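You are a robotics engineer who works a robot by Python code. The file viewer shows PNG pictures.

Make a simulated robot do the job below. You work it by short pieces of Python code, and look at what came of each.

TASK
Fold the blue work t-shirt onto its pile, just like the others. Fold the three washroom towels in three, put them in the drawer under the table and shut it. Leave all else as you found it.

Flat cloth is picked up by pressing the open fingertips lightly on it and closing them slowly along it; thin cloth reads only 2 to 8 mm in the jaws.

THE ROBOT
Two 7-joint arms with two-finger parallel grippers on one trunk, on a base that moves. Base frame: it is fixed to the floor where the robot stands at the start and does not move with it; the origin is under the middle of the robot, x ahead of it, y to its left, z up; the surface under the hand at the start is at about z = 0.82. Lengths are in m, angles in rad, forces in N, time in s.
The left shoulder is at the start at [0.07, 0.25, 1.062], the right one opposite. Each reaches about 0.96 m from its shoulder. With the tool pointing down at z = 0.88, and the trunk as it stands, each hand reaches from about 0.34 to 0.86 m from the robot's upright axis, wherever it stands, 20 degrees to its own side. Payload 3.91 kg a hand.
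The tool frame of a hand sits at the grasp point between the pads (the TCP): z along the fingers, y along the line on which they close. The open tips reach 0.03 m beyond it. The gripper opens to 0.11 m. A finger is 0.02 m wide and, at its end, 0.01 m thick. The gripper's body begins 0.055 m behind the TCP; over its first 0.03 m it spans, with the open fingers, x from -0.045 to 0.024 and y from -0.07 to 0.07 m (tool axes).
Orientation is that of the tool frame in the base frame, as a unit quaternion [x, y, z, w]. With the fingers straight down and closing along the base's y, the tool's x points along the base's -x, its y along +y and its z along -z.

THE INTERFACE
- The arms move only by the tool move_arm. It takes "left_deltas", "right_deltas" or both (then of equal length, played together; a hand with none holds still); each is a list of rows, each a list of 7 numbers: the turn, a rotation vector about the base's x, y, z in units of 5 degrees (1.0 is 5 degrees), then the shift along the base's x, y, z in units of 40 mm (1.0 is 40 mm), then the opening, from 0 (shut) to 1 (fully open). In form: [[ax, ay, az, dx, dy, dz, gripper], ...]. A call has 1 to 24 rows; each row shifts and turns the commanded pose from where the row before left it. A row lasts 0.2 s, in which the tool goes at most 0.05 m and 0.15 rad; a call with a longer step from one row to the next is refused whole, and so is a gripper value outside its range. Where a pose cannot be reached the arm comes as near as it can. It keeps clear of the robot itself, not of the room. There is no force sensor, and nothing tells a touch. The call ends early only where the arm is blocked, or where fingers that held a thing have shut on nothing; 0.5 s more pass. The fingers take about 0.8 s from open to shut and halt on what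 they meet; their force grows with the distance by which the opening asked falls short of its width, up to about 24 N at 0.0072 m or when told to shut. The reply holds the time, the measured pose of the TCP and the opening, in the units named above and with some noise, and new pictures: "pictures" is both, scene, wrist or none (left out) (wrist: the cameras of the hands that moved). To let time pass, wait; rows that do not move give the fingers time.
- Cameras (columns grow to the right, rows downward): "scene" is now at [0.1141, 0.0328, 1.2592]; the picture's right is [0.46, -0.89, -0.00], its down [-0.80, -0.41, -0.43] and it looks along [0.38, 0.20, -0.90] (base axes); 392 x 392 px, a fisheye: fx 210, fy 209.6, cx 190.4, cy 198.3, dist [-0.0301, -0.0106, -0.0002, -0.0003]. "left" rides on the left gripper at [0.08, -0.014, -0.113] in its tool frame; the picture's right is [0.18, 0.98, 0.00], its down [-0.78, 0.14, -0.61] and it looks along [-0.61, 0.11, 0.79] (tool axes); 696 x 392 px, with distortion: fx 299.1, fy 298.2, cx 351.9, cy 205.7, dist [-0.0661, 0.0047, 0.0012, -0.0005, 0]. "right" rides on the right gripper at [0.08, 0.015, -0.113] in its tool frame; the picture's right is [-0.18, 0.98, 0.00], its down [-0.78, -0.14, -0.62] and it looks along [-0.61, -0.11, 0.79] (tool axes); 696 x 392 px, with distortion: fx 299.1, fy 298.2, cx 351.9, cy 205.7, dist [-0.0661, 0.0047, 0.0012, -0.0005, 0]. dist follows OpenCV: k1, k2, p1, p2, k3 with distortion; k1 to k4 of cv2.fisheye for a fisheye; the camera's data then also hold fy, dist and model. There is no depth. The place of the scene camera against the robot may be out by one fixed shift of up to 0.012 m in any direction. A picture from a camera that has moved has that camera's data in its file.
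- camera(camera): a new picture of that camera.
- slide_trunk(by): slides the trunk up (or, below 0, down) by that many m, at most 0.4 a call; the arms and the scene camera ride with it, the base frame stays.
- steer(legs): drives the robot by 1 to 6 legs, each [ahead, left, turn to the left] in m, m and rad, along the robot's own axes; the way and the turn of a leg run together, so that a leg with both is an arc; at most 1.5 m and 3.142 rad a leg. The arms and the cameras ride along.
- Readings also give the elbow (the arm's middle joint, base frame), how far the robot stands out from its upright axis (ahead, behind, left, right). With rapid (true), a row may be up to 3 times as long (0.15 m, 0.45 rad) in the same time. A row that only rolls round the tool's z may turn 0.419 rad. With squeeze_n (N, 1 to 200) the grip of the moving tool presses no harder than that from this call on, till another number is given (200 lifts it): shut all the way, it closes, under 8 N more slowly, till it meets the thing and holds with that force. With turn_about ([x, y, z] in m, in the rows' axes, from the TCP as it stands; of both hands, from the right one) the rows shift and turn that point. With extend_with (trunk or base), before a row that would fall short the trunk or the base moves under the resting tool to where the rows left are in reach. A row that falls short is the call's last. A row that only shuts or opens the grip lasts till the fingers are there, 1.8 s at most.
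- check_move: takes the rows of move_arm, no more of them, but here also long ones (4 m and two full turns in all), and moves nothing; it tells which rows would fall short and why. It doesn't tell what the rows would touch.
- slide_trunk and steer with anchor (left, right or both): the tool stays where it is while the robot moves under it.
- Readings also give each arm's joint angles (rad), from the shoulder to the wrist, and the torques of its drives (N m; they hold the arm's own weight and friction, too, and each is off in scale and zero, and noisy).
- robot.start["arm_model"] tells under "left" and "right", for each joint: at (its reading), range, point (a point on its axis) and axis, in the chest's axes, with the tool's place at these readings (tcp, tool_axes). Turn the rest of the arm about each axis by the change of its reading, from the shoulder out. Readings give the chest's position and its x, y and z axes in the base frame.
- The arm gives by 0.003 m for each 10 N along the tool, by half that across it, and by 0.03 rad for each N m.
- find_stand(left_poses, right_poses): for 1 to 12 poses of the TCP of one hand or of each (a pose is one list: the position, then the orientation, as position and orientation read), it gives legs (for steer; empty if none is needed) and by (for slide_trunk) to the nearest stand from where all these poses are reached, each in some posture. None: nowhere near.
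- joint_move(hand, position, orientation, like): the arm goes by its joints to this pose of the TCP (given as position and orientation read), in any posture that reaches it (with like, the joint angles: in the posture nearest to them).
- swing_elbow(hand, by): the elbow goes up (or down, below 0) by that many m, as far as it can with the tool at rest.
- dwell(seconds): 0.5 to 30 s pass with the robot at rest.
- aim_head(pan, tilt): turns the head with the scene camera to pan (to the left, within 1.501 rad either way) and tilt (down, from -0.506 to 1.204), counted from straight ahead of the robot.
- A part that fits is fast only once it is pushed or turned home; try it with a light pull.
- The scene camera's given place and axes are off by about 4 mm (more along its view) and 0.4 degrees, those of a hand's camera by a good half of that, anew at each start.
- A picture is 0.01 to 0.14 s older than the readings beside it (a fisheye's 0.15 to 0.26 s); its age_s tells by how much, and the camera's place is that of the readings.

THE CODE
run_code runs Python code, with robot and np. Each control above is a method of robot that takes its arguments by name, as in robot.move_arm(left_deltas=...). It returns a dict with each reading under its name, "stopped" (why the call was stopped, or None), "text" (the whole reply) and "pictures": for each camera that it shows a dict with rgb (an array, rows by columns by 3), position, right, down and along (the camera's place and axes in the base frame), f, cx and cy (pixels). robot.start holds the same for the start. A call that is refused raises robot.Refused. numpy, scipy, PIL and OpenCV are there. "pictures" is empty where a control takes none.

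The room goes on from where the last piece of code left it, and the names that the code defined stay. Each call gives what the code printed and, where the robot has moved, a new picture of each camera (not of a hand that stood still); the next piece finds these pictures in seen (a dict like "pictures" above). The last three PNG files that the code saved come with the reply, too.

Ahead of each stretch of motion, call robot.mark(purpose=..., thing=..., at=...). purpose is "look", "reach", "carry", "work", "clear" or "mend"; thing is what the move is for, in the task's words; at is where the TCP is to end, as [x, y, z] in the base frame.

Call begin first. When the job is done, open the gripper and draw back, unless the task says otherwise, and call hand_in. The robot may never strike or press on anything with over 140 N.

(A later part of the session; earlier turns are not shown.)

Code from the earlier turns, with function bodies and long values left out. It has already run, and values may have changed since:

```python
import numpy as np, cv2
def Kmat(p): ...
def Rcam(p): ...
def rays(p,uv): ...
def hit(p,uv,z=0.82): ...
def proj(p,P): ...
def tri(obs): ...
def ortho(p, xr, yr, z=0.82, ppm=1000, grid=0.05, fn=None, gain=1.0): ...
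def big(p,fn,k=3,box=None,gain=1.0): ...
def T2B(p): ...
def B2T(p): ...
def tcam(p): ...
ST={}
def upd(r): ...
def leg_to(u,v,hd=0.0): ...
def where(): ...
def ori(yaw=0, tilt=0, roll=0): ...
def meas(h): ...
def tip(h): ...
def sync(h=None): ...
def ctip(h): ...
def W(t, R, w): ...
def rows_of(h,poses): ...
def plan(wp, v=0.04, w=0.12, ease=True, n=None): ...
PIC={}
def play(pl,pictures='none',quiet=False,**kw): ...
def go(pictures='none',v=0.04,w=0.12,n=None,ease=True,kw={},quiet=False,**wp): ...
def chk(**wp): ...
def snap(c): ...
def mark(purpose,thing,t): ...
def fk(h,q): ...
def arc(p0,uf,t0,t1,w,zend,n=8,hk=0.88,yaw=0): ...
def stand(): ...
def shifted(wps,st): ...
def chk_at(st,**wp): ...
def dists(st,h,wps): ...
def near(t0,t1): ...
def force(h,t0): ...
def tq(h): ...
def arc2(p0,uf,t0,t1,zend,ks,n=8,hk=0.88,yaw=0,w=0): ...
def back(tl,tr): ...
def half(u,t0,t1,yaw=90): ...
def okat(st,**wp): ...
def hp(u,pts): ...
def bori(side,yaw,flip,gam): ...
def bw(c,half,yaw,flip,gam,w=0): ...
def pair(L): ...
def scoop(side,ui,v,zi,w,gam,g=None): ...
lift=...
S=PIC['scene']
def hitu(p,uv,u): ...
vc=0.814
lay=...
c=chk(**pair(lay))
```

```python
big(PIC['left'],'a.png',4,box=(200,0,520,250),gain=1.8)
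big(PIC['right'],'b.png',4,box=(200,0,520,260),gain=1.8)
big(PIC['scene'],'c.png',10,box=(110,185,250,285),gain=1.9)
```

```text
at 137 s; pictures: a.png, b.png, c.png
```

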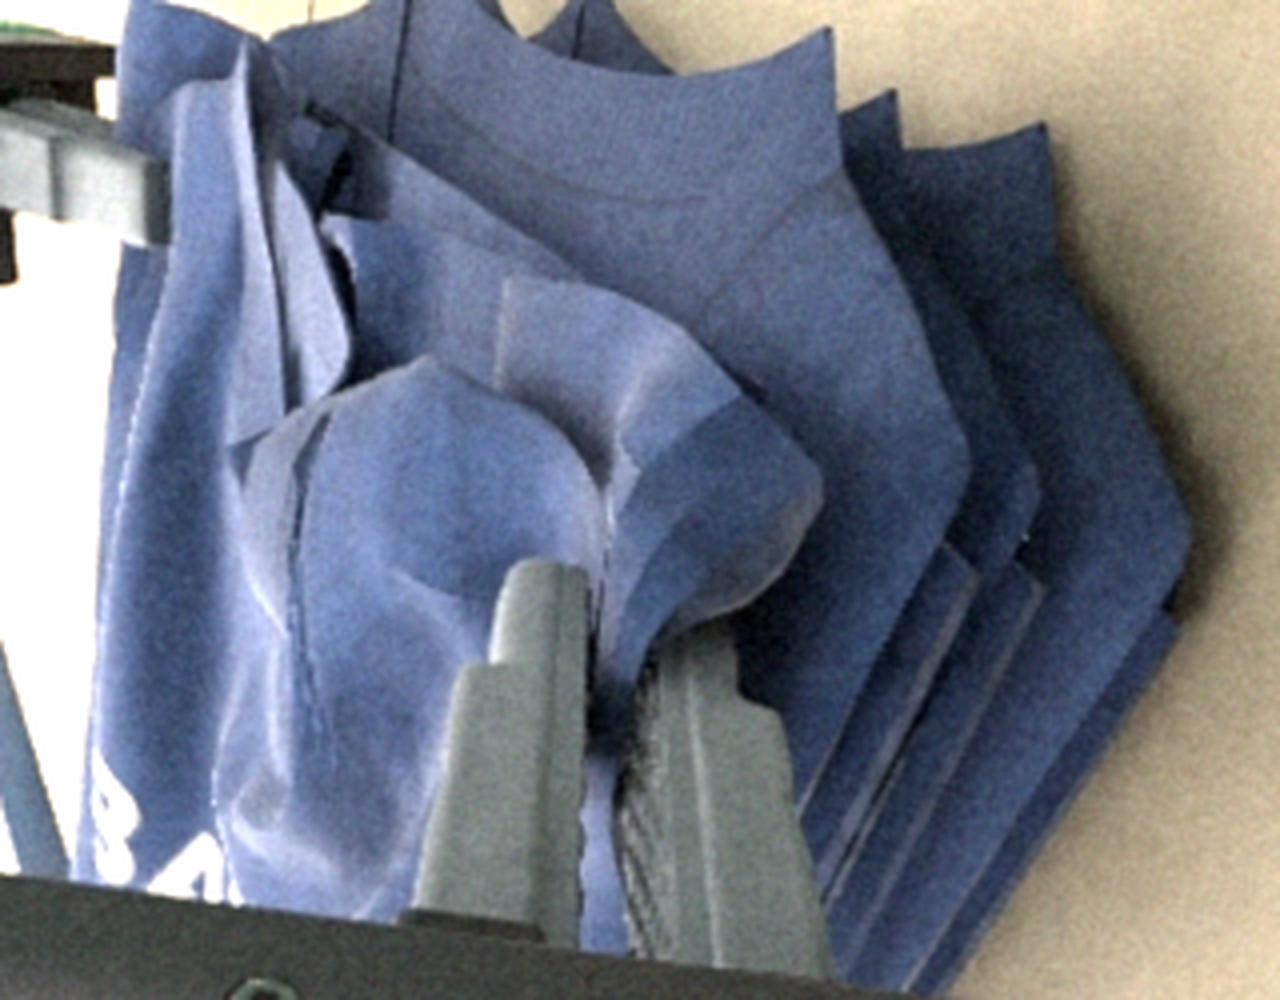

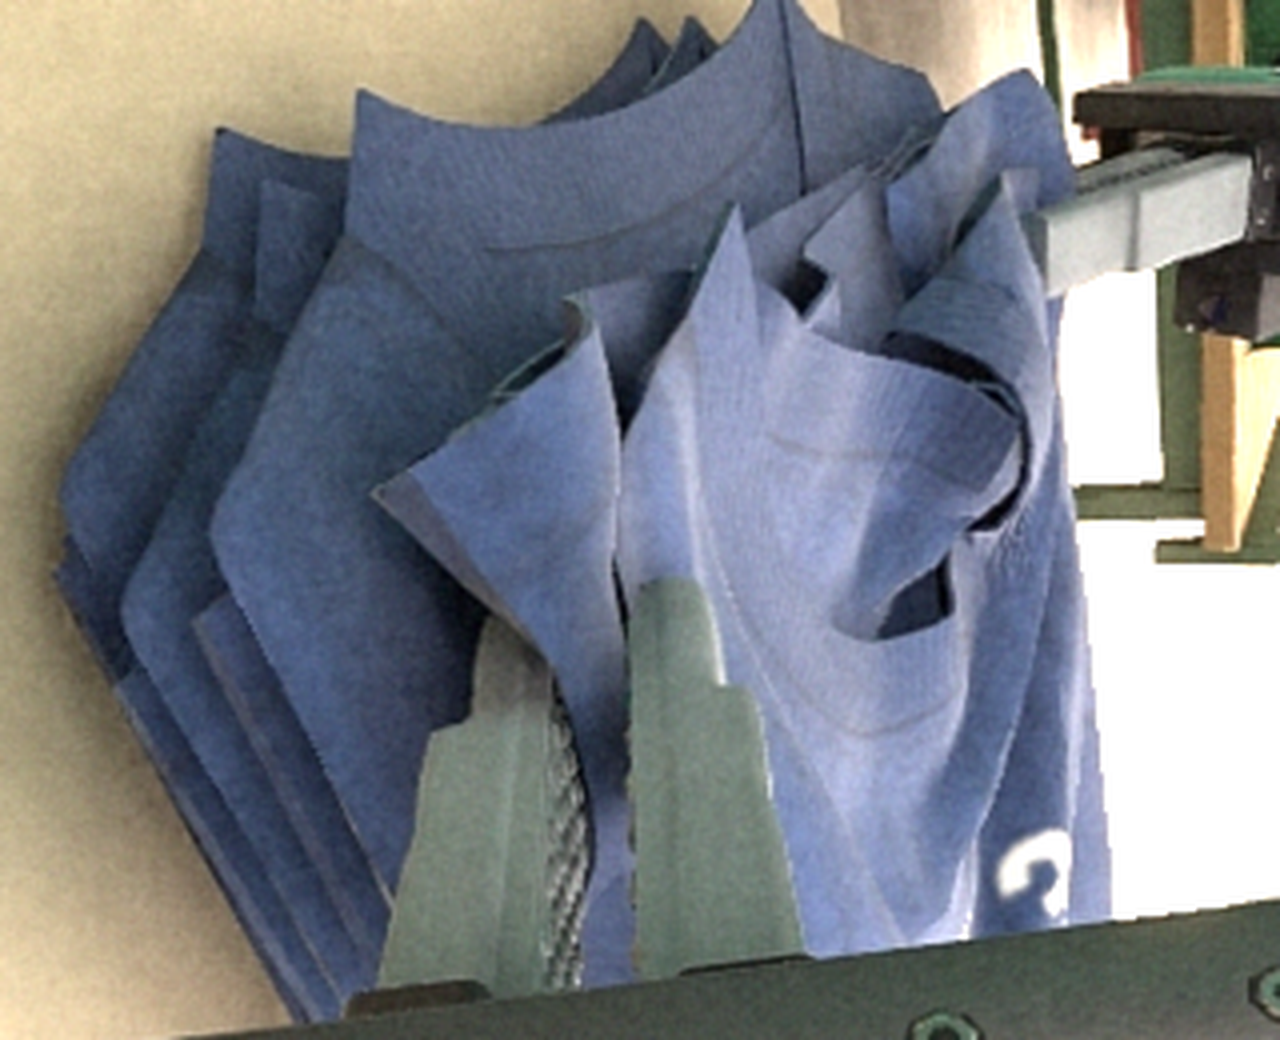

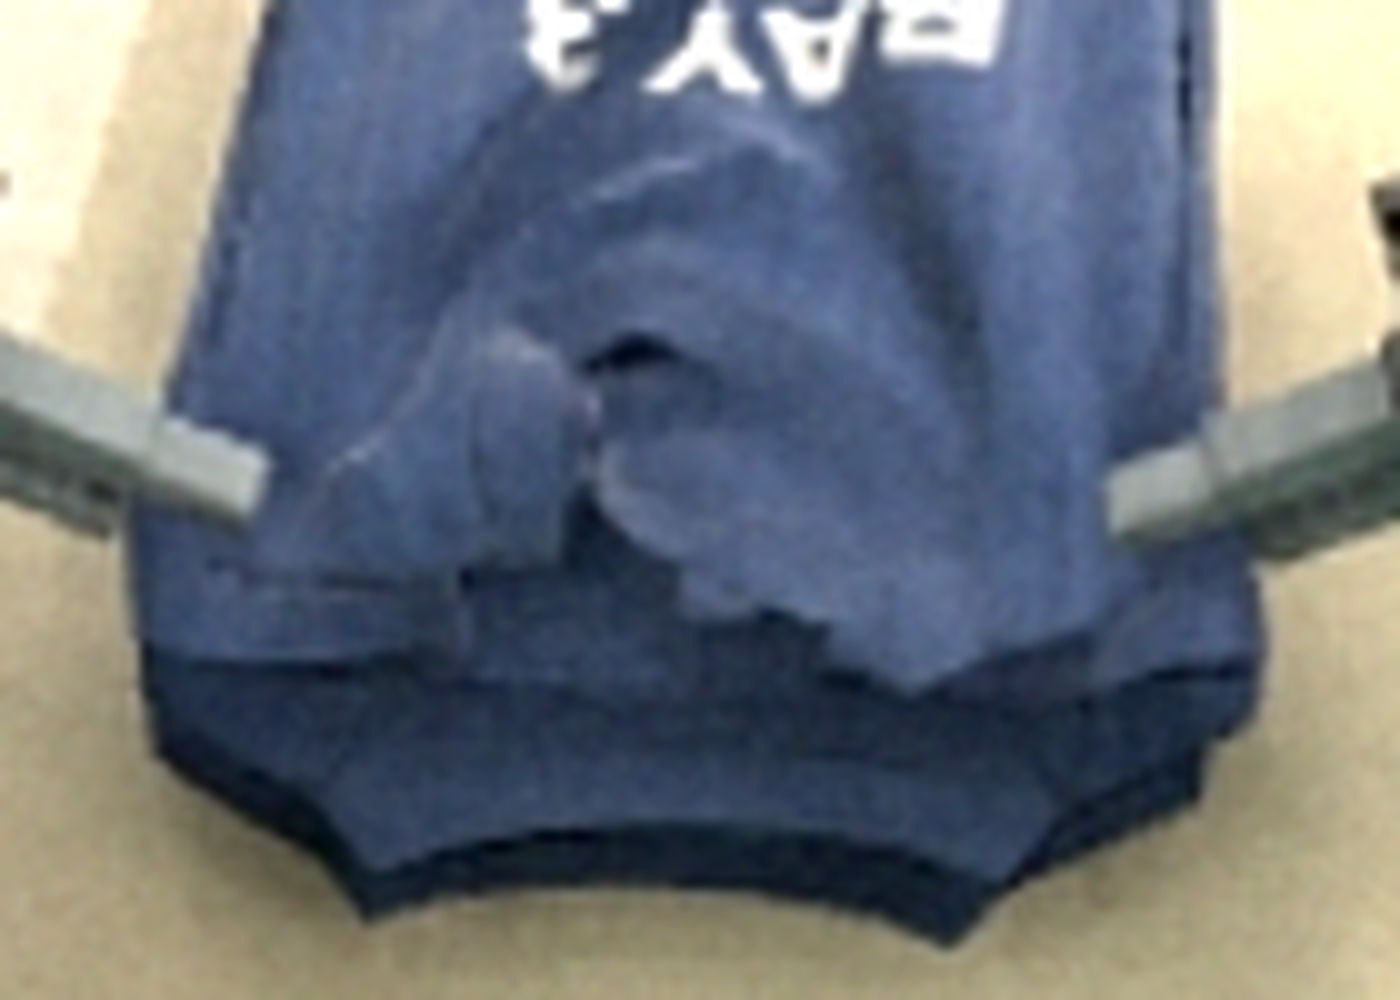

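```python
mark('carry','blue work t-shirt',[0.33,0.96,0.91])
r=go(**pair([([0.33,0.813,0.895],.121,-90,178,118)]),n=5,pictures='both')
big(PIC['scene'],'b.png',7,box=(100,140,260,300),gain=1.6)
ortho(PIC['scene'],(0.2,0.8),(0.5,1.1),z=0.89,ppm=1500,fn='c.png',gain=1.5)
big(PIC['right'],'a.png',3,box=(200,0,520,260),gain=1.8)
```

```text
left tip [0.3302 0.9325 0.8962] err mm [ 0.2 -1.5  1. ] w 0.007
right tip [0.3292 0.6929 0.8949] err mm [-0.6  0.8 -0.2] w 0.0077
at 139 s; pictures: scene, right, left, b.png, c.png, a.png
```

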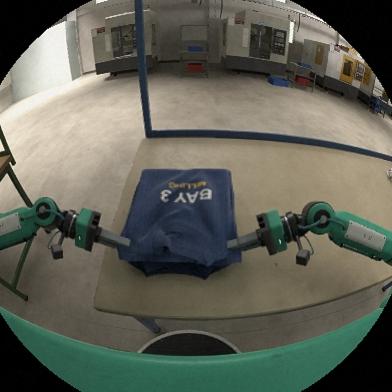

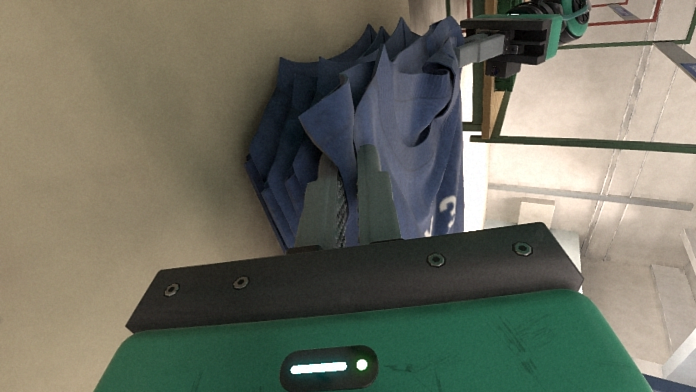

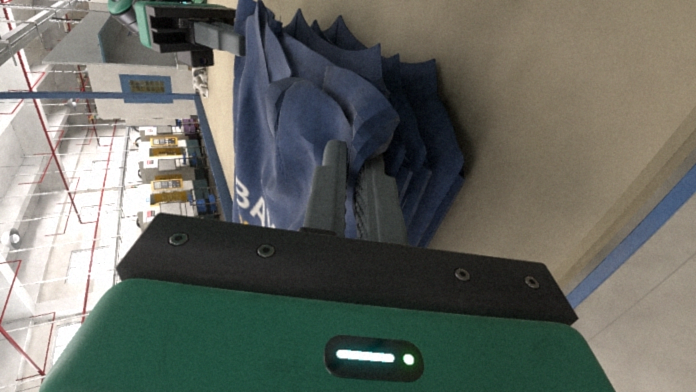

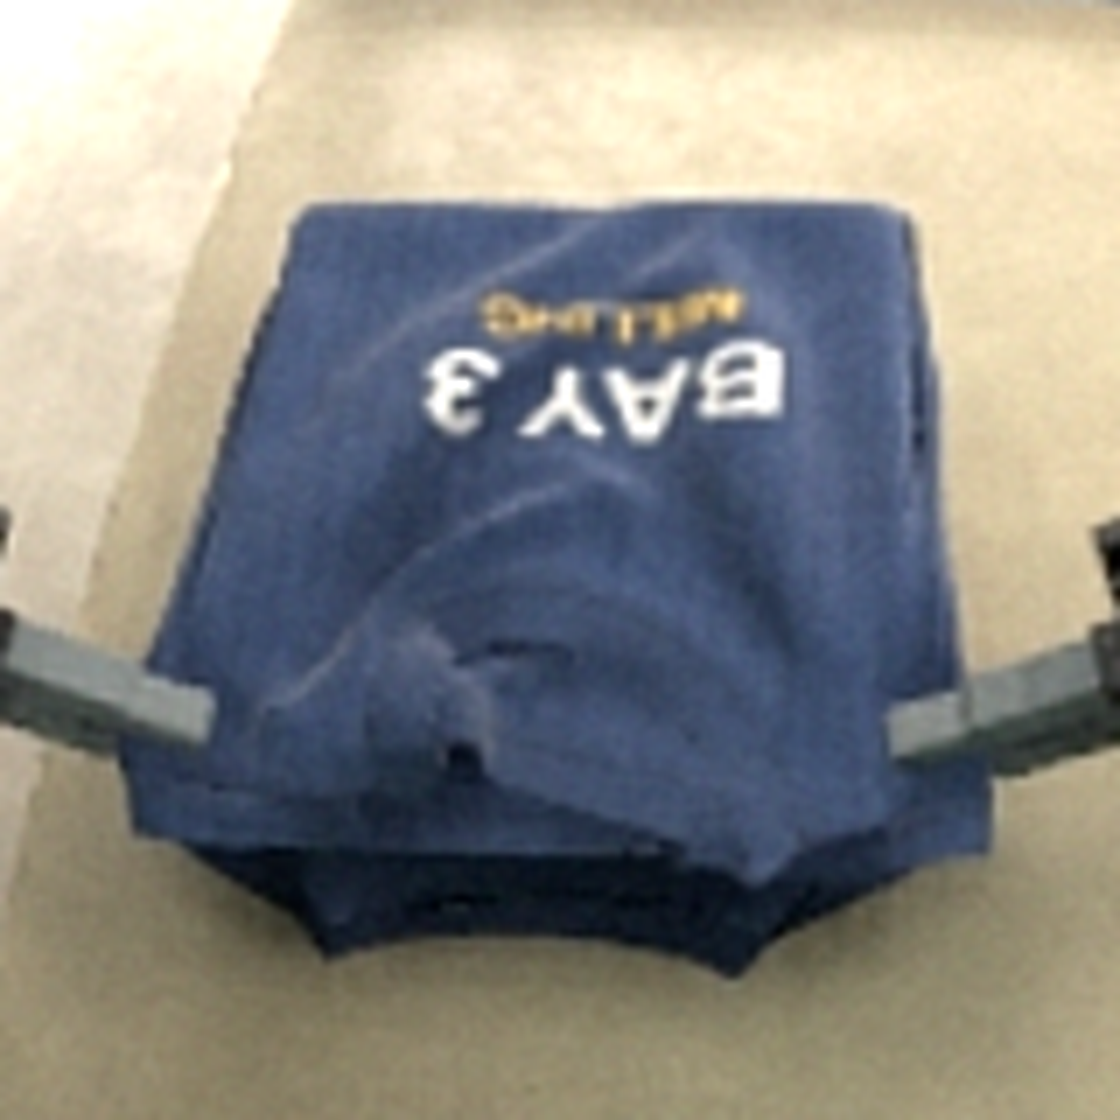

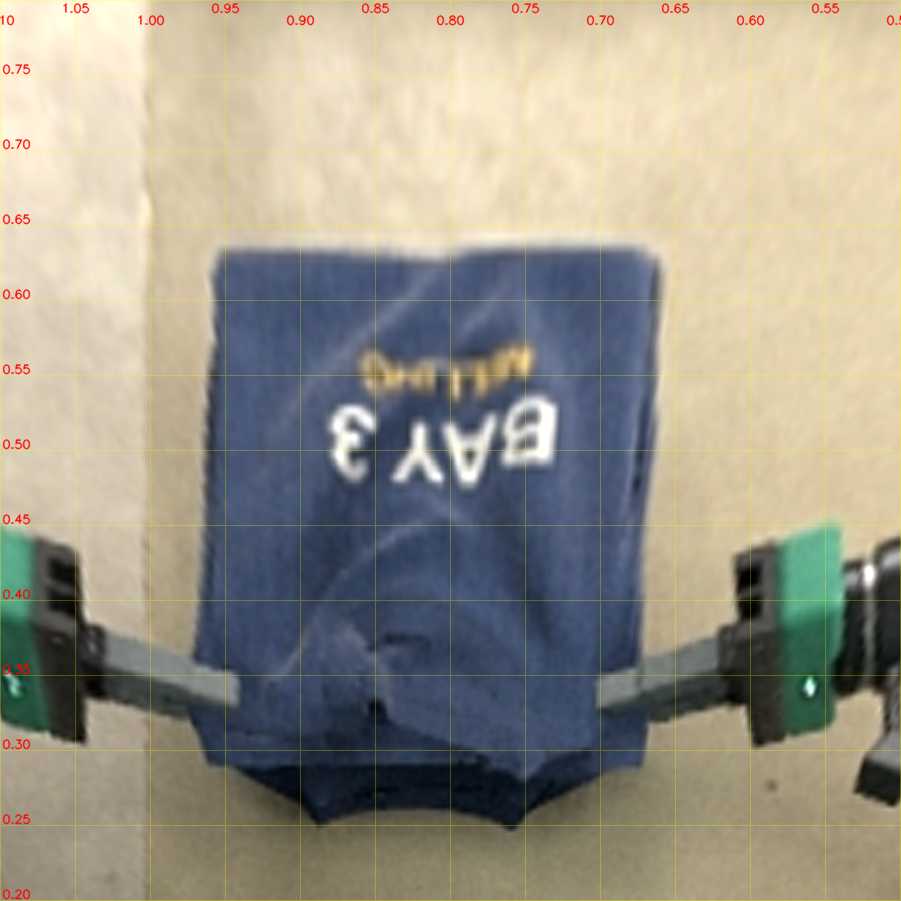

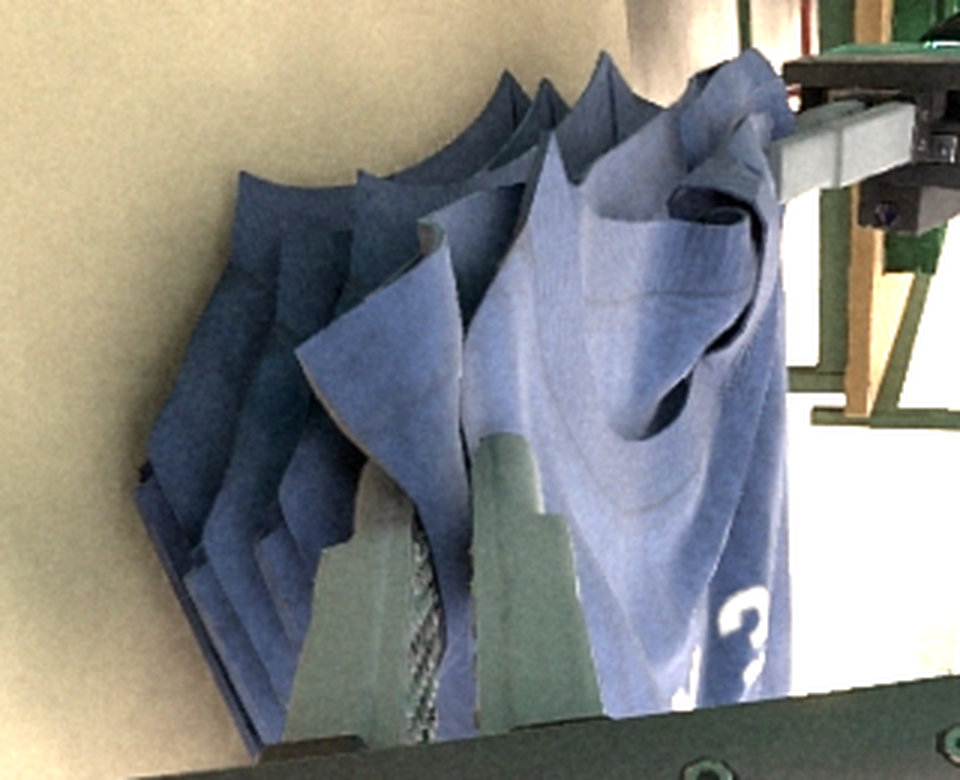

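```python
mark('clear','blue work t-shirt',[0.35,1.03,0.98])
go(**pair([([0.33,0.813,0.898],.122,-90,178,118,.024)]),n=1,quiet=True)
r=go(**pair([([0.33,0.813,0.897],.15,-90,178,118,.026),([0.33,0.813,0.90],.185,-90,178,120,.026),([0.36,0.813,0.98],.19,-90,180,155,.026)]),v=0.028,w=0.14,pictures='both')
big(PIC['scene'],'b.png',7,box=(100,140,260,300),gain=1.6)
ortho(PIC['left'],(0.22,0.68),(0.6,1.02),z=0.89,ppm=2000,grid=0.02,fn='a.png',gain=1.5)
ortho(PIC['right'],(0.22,0.68),(0.6,1.02),z=0.89,ppm=2000,grid=0.02,fn='c.png',gain=1.5)
```

```text
left tip [0.3605 1.002  0.9801] err mm [ 0.4 -0.9  0. ] w 0.0262
right tip [0.3602 0.6227 0.9795] err mm [ 0.3 -0.4 -0.5] w 0.0267
at 143 s; pictures: scene, right, left, b.png, a.png, c.png
```

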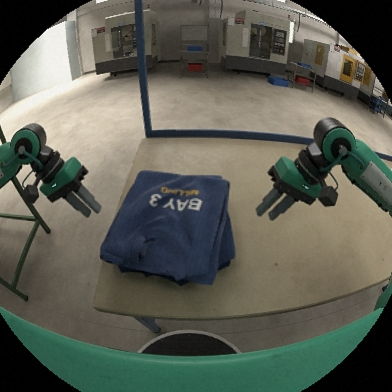

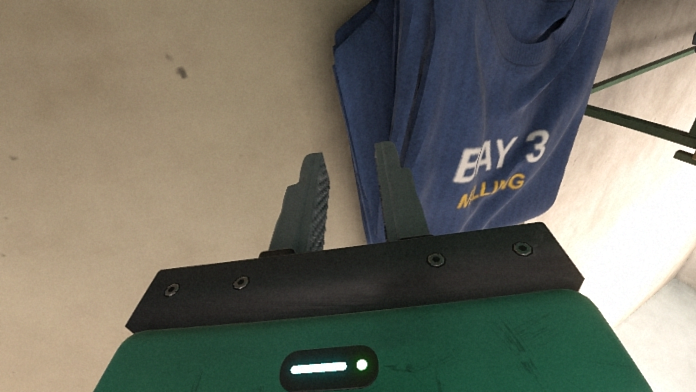

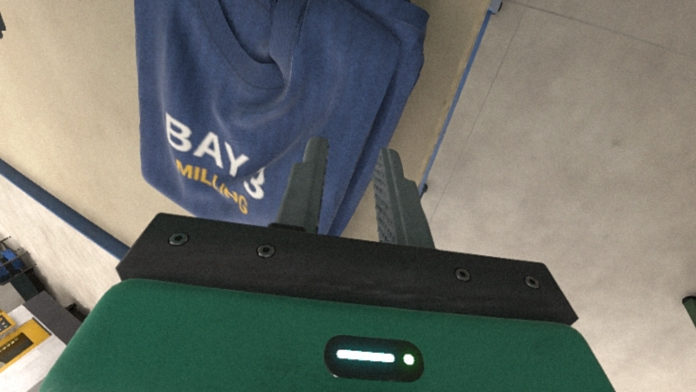

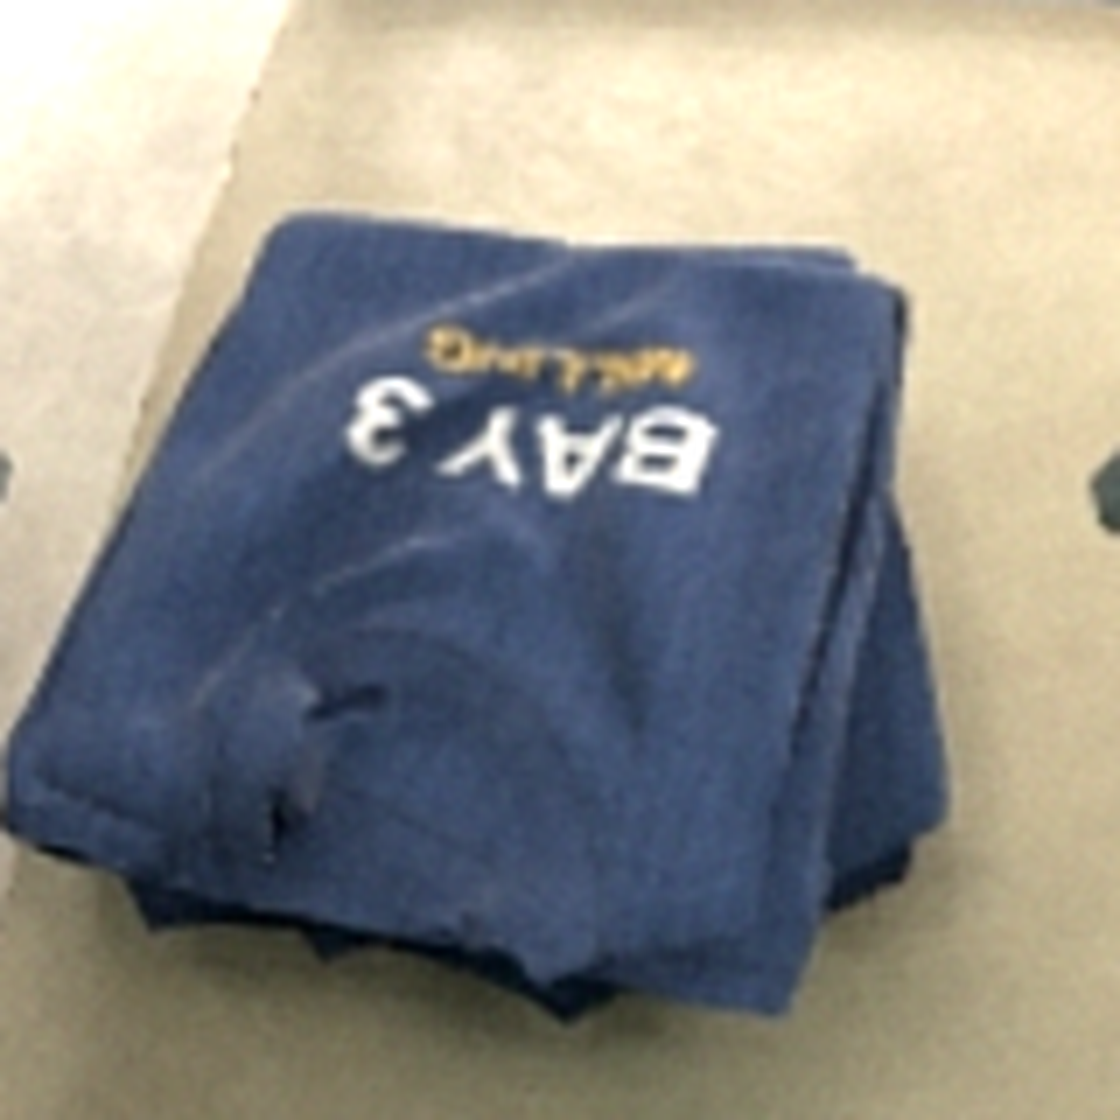

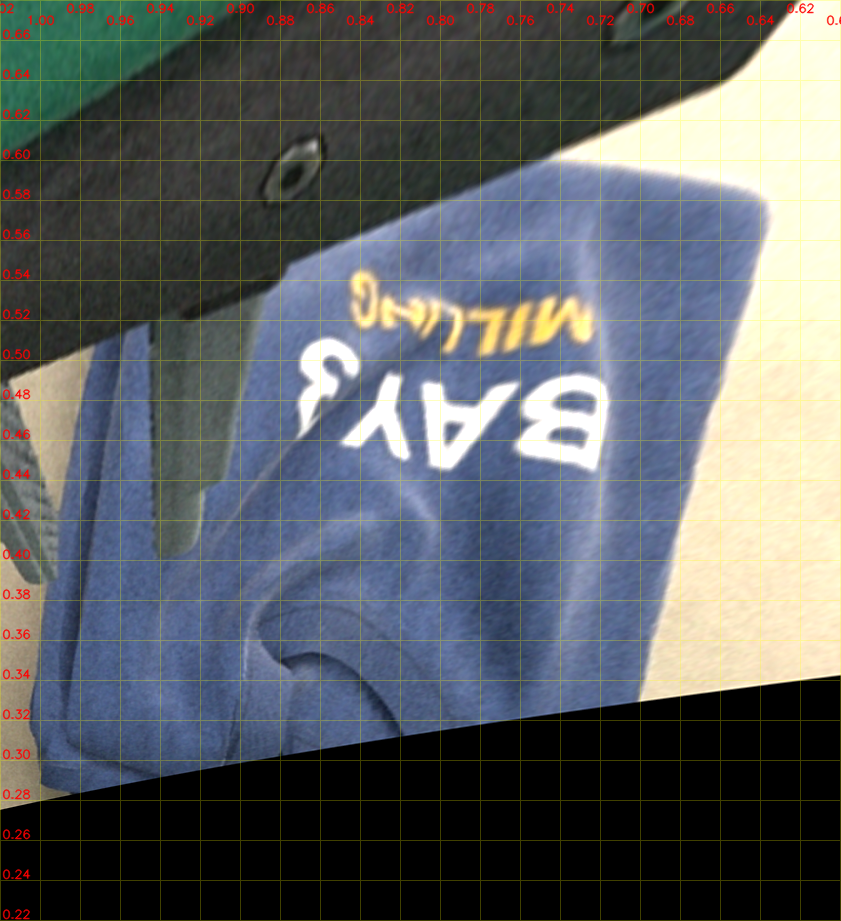

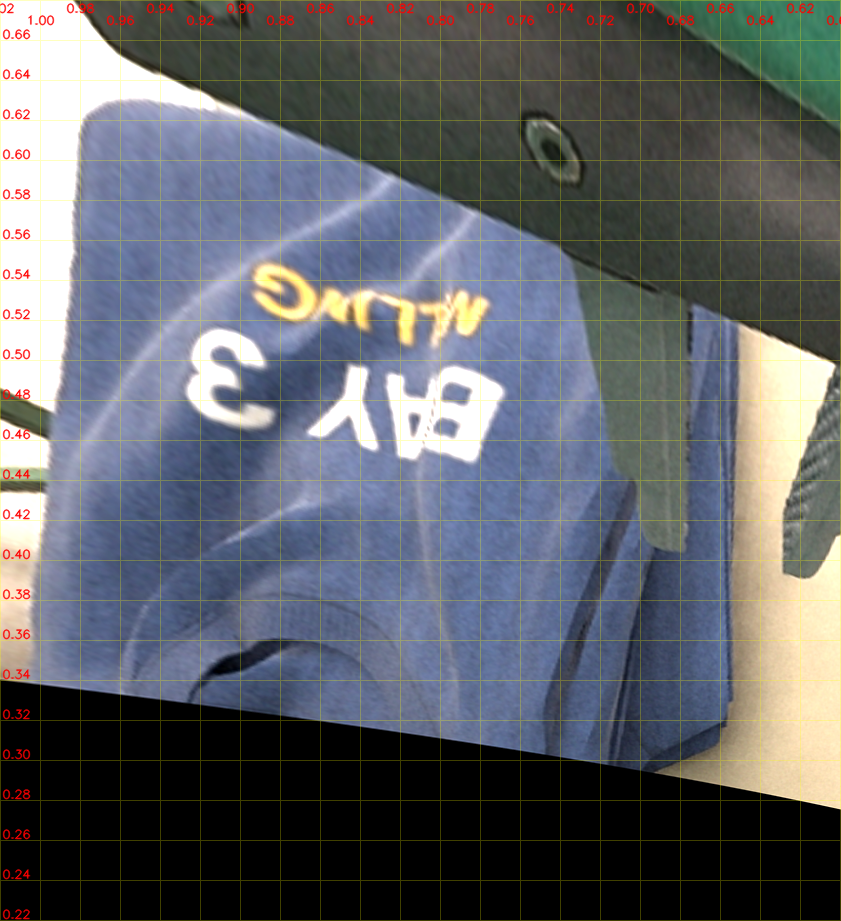

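```python
def avg(c,n=6):
    ps=[snap(c) for _ in range(n)]; p=dict(ps[-1]); p['rgb']=np.mean([q['rgb'].astype(float) for q in ps],0).round().astype(np.uint8); PIC[c]=p; return p
S2=S; S3=avg('scene')
ortho(S3,(0.2,0.7),(0.58,1.08),z=0.872,ppm=2000,fn='a.png',gain=2.0)
ortho(S2,(0.2,0.7),(0.58,1.08),z=0.872,ppm=2000,fn='b.png',gain=2.0)
big(avg('right'),'c.png',4,box=(300,0,630,260),gain=1.8)
```

```text
at 143 s; pictures: a.png, b.png, c.png
```

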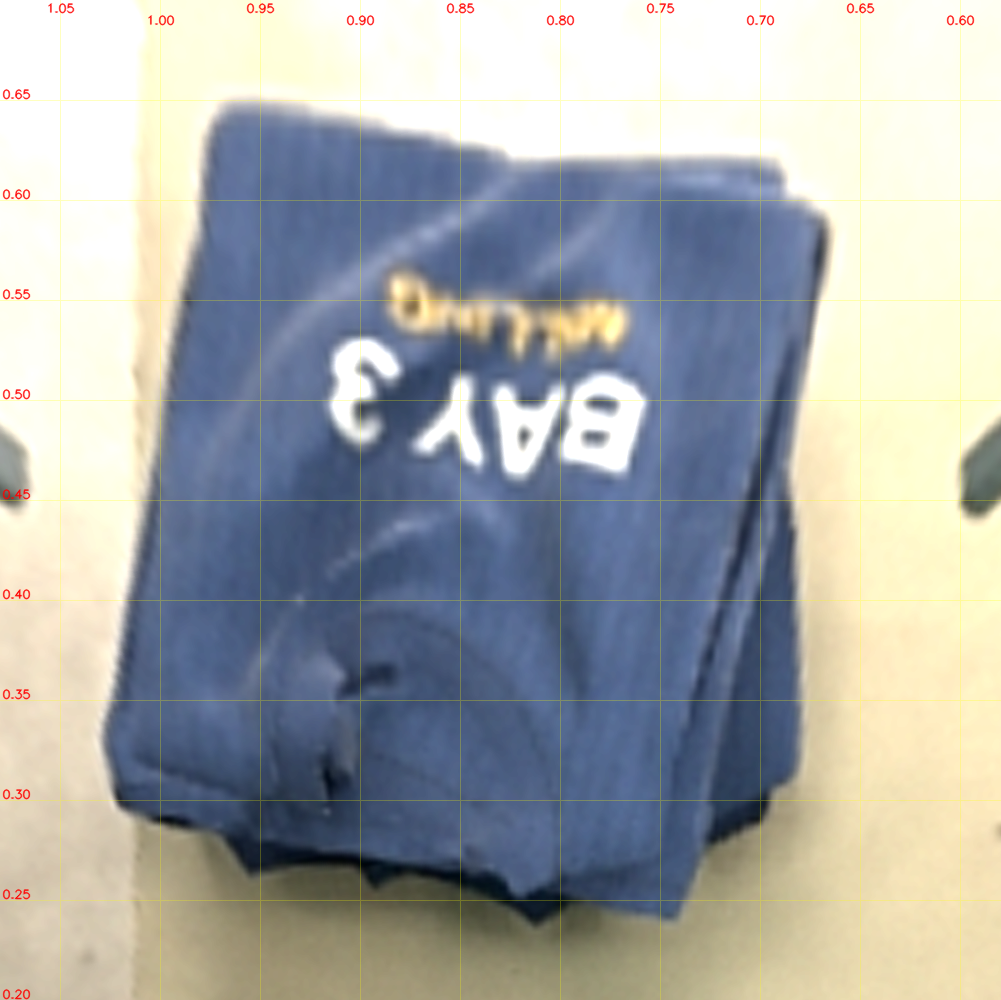

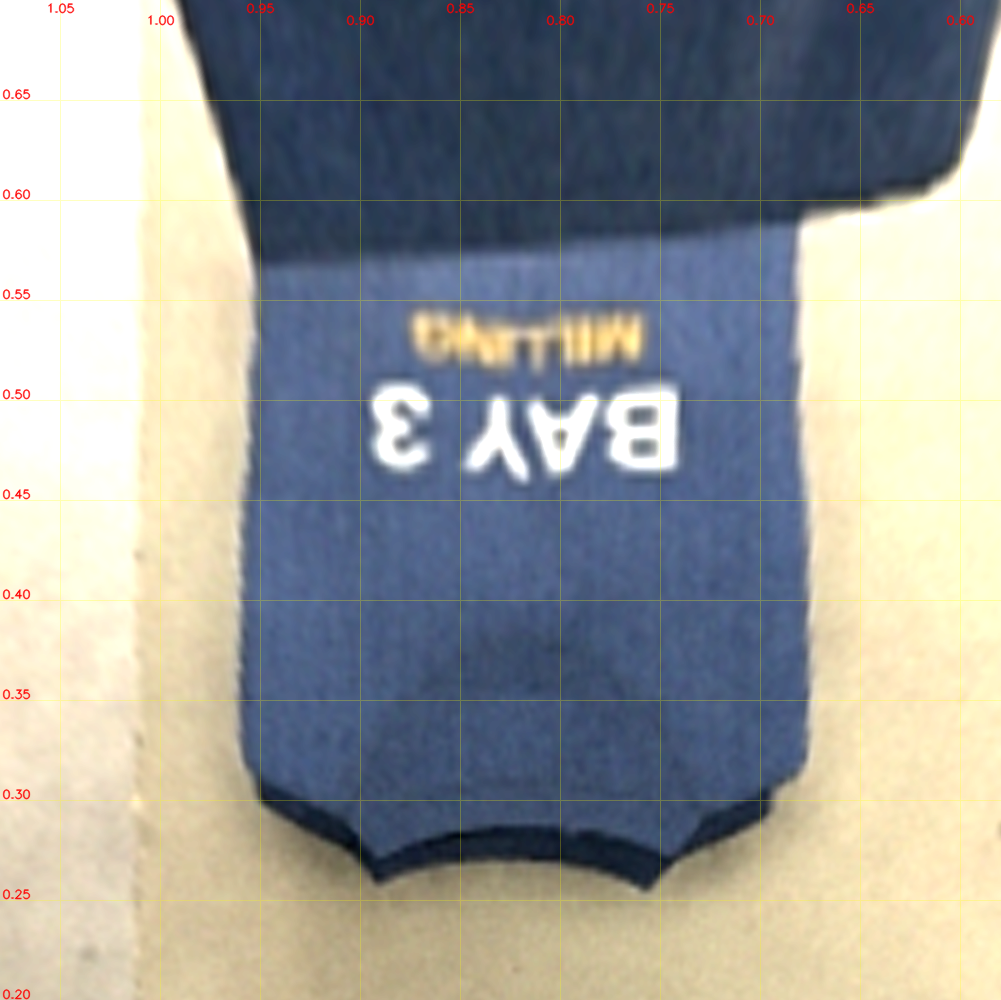

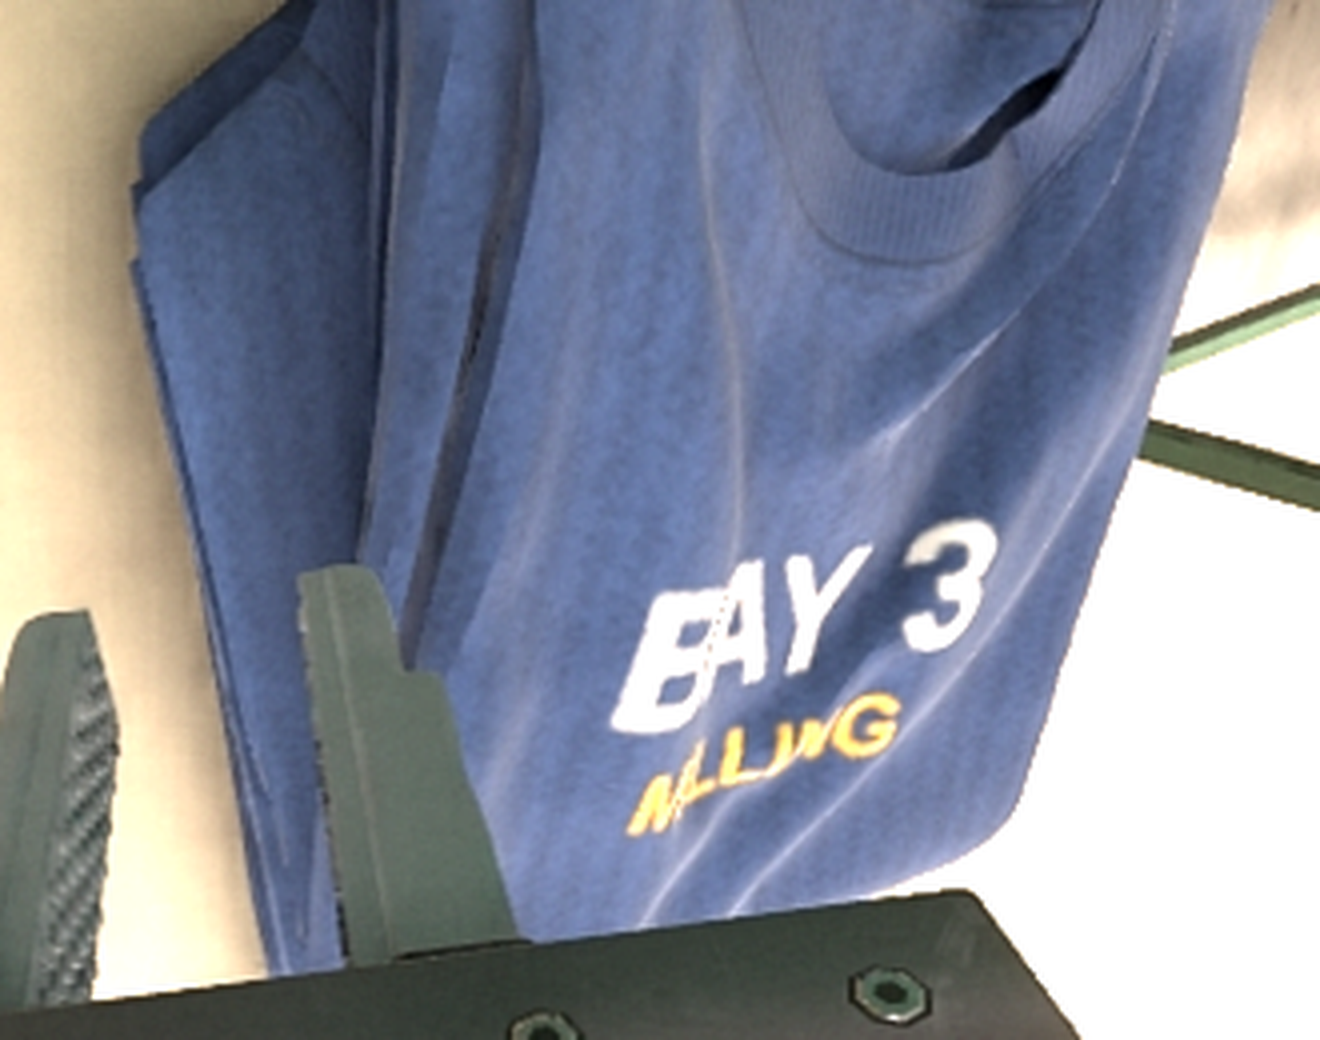

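```python
o=bori('left',-90,180,170)
wl=[W([0.34,1.045,0.94],o,0.0),W([0.335,1.045,0.88],o,0),W([0.335,1.035,0.867],o,0)]
wp=[W([0.335,0.972,0.867],o,0)]
c=chk(left=wl+wp)
if 'every row' in c['text']:
    mark('mend','pile of shirts',[0.335,0.977,0.897])
    go(left=wl,v=0.035,quiet=True)
    r=go(left=wp,v=0.012,pictures='both')
    S3=avg('scene'); ortho(S3,(0.2,0.7),(0.58,1.08),z=0.885,ppm=2000,fn='a.png',gain=1.8)
    ortho(S2,(0.2,0.7),(0.58,1.08),z=0.885,ppm=2000,fn='b.png',gain=1.8)
```

```text
every row is in reach
left tip [0.3357 0.9715 0.8672] err mm [ 0.8 -0.4  0.2] w 0.0
at 146 s; pictures: scene, left, a.png, b.png
```

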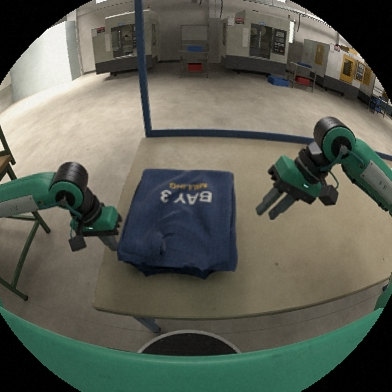

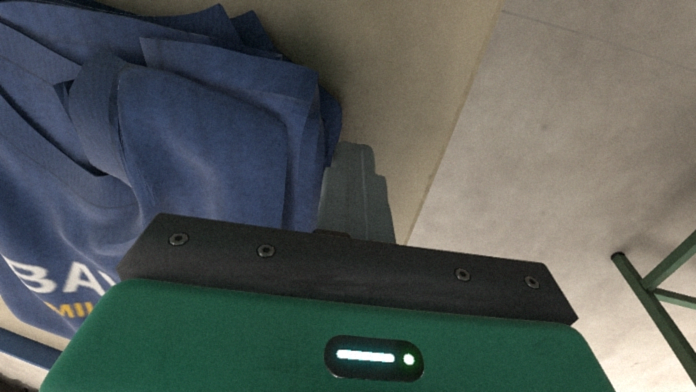

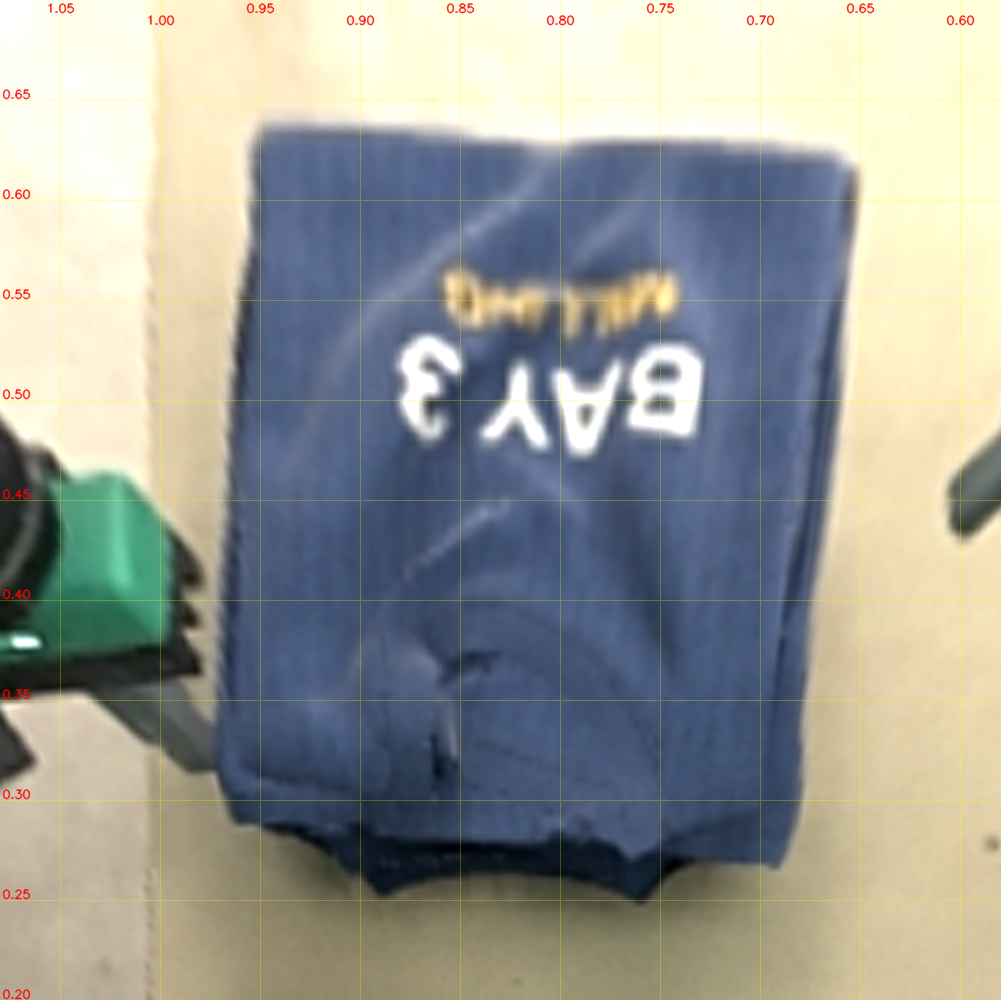

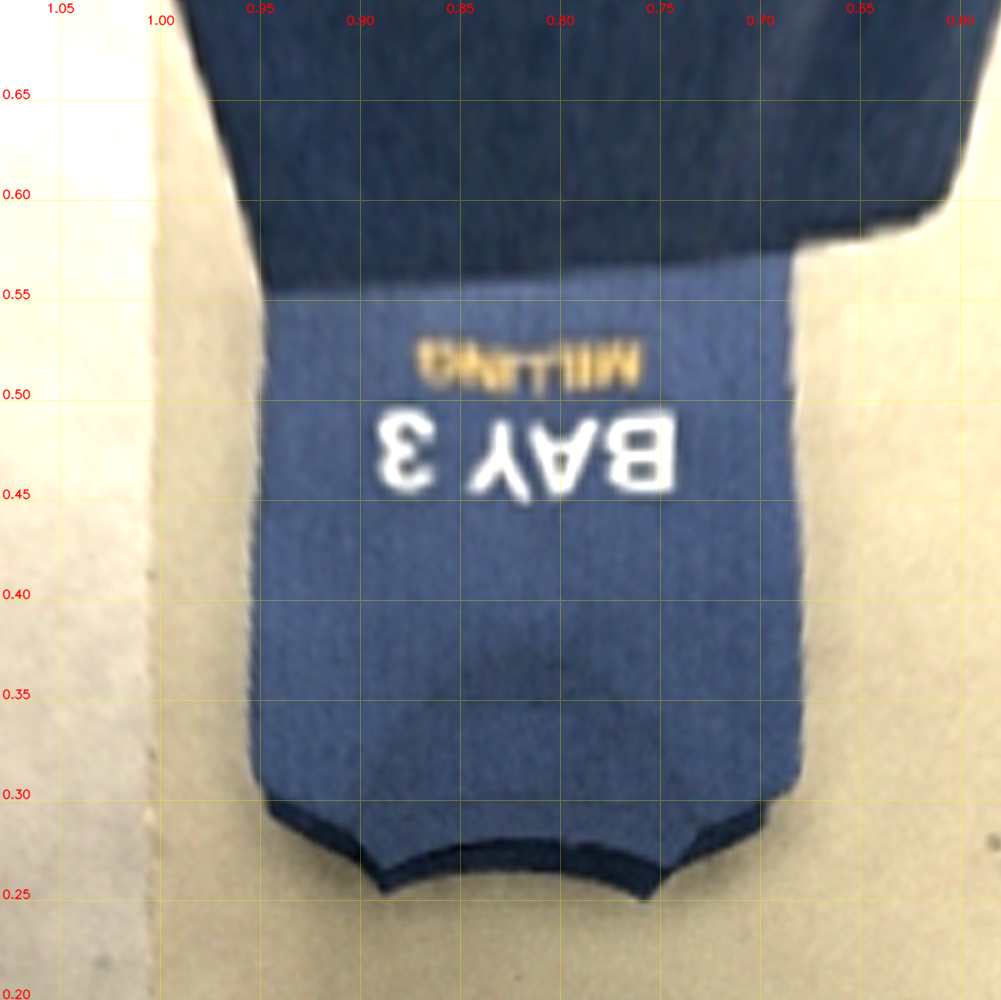

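```python
mark('mend','pile of shirts',[0.335,0.969,0.897])
go(left=[W([0.335,0.964,0.867],o,0)],n=2,quiet=True)
mark('reach','blue work t-shirt',[0.33,0.87,0.985])
r=go(left=[W([0.335,0.985,0.875],o,0),W([0.335,0.975,0.94],ori(0),0.02),W([0.33,0.87,0.96],ori(0),0.04)],v=0.035,pictures='both')
Lc=avg('left'); big(Lc,'a.png',3,box=(120,0,560,260),gain=1.7)
ortho(Lc,(0.24,0.46),(0.7,1.0),z=0.903,ppm=3300,grid=0.02,fn='b.png',gain=1.7)
S3=avg('scene'); big(S3,'c.png',9,box=(110,180,250,290),gain=1.9)
```

```text
left tip [0.3312 0.8694 0.9604] err mm [ 1.2 -0.5  0.4] w 0.041
at 149 s; pictures: scene, left, a.png, b.png, c.png
```

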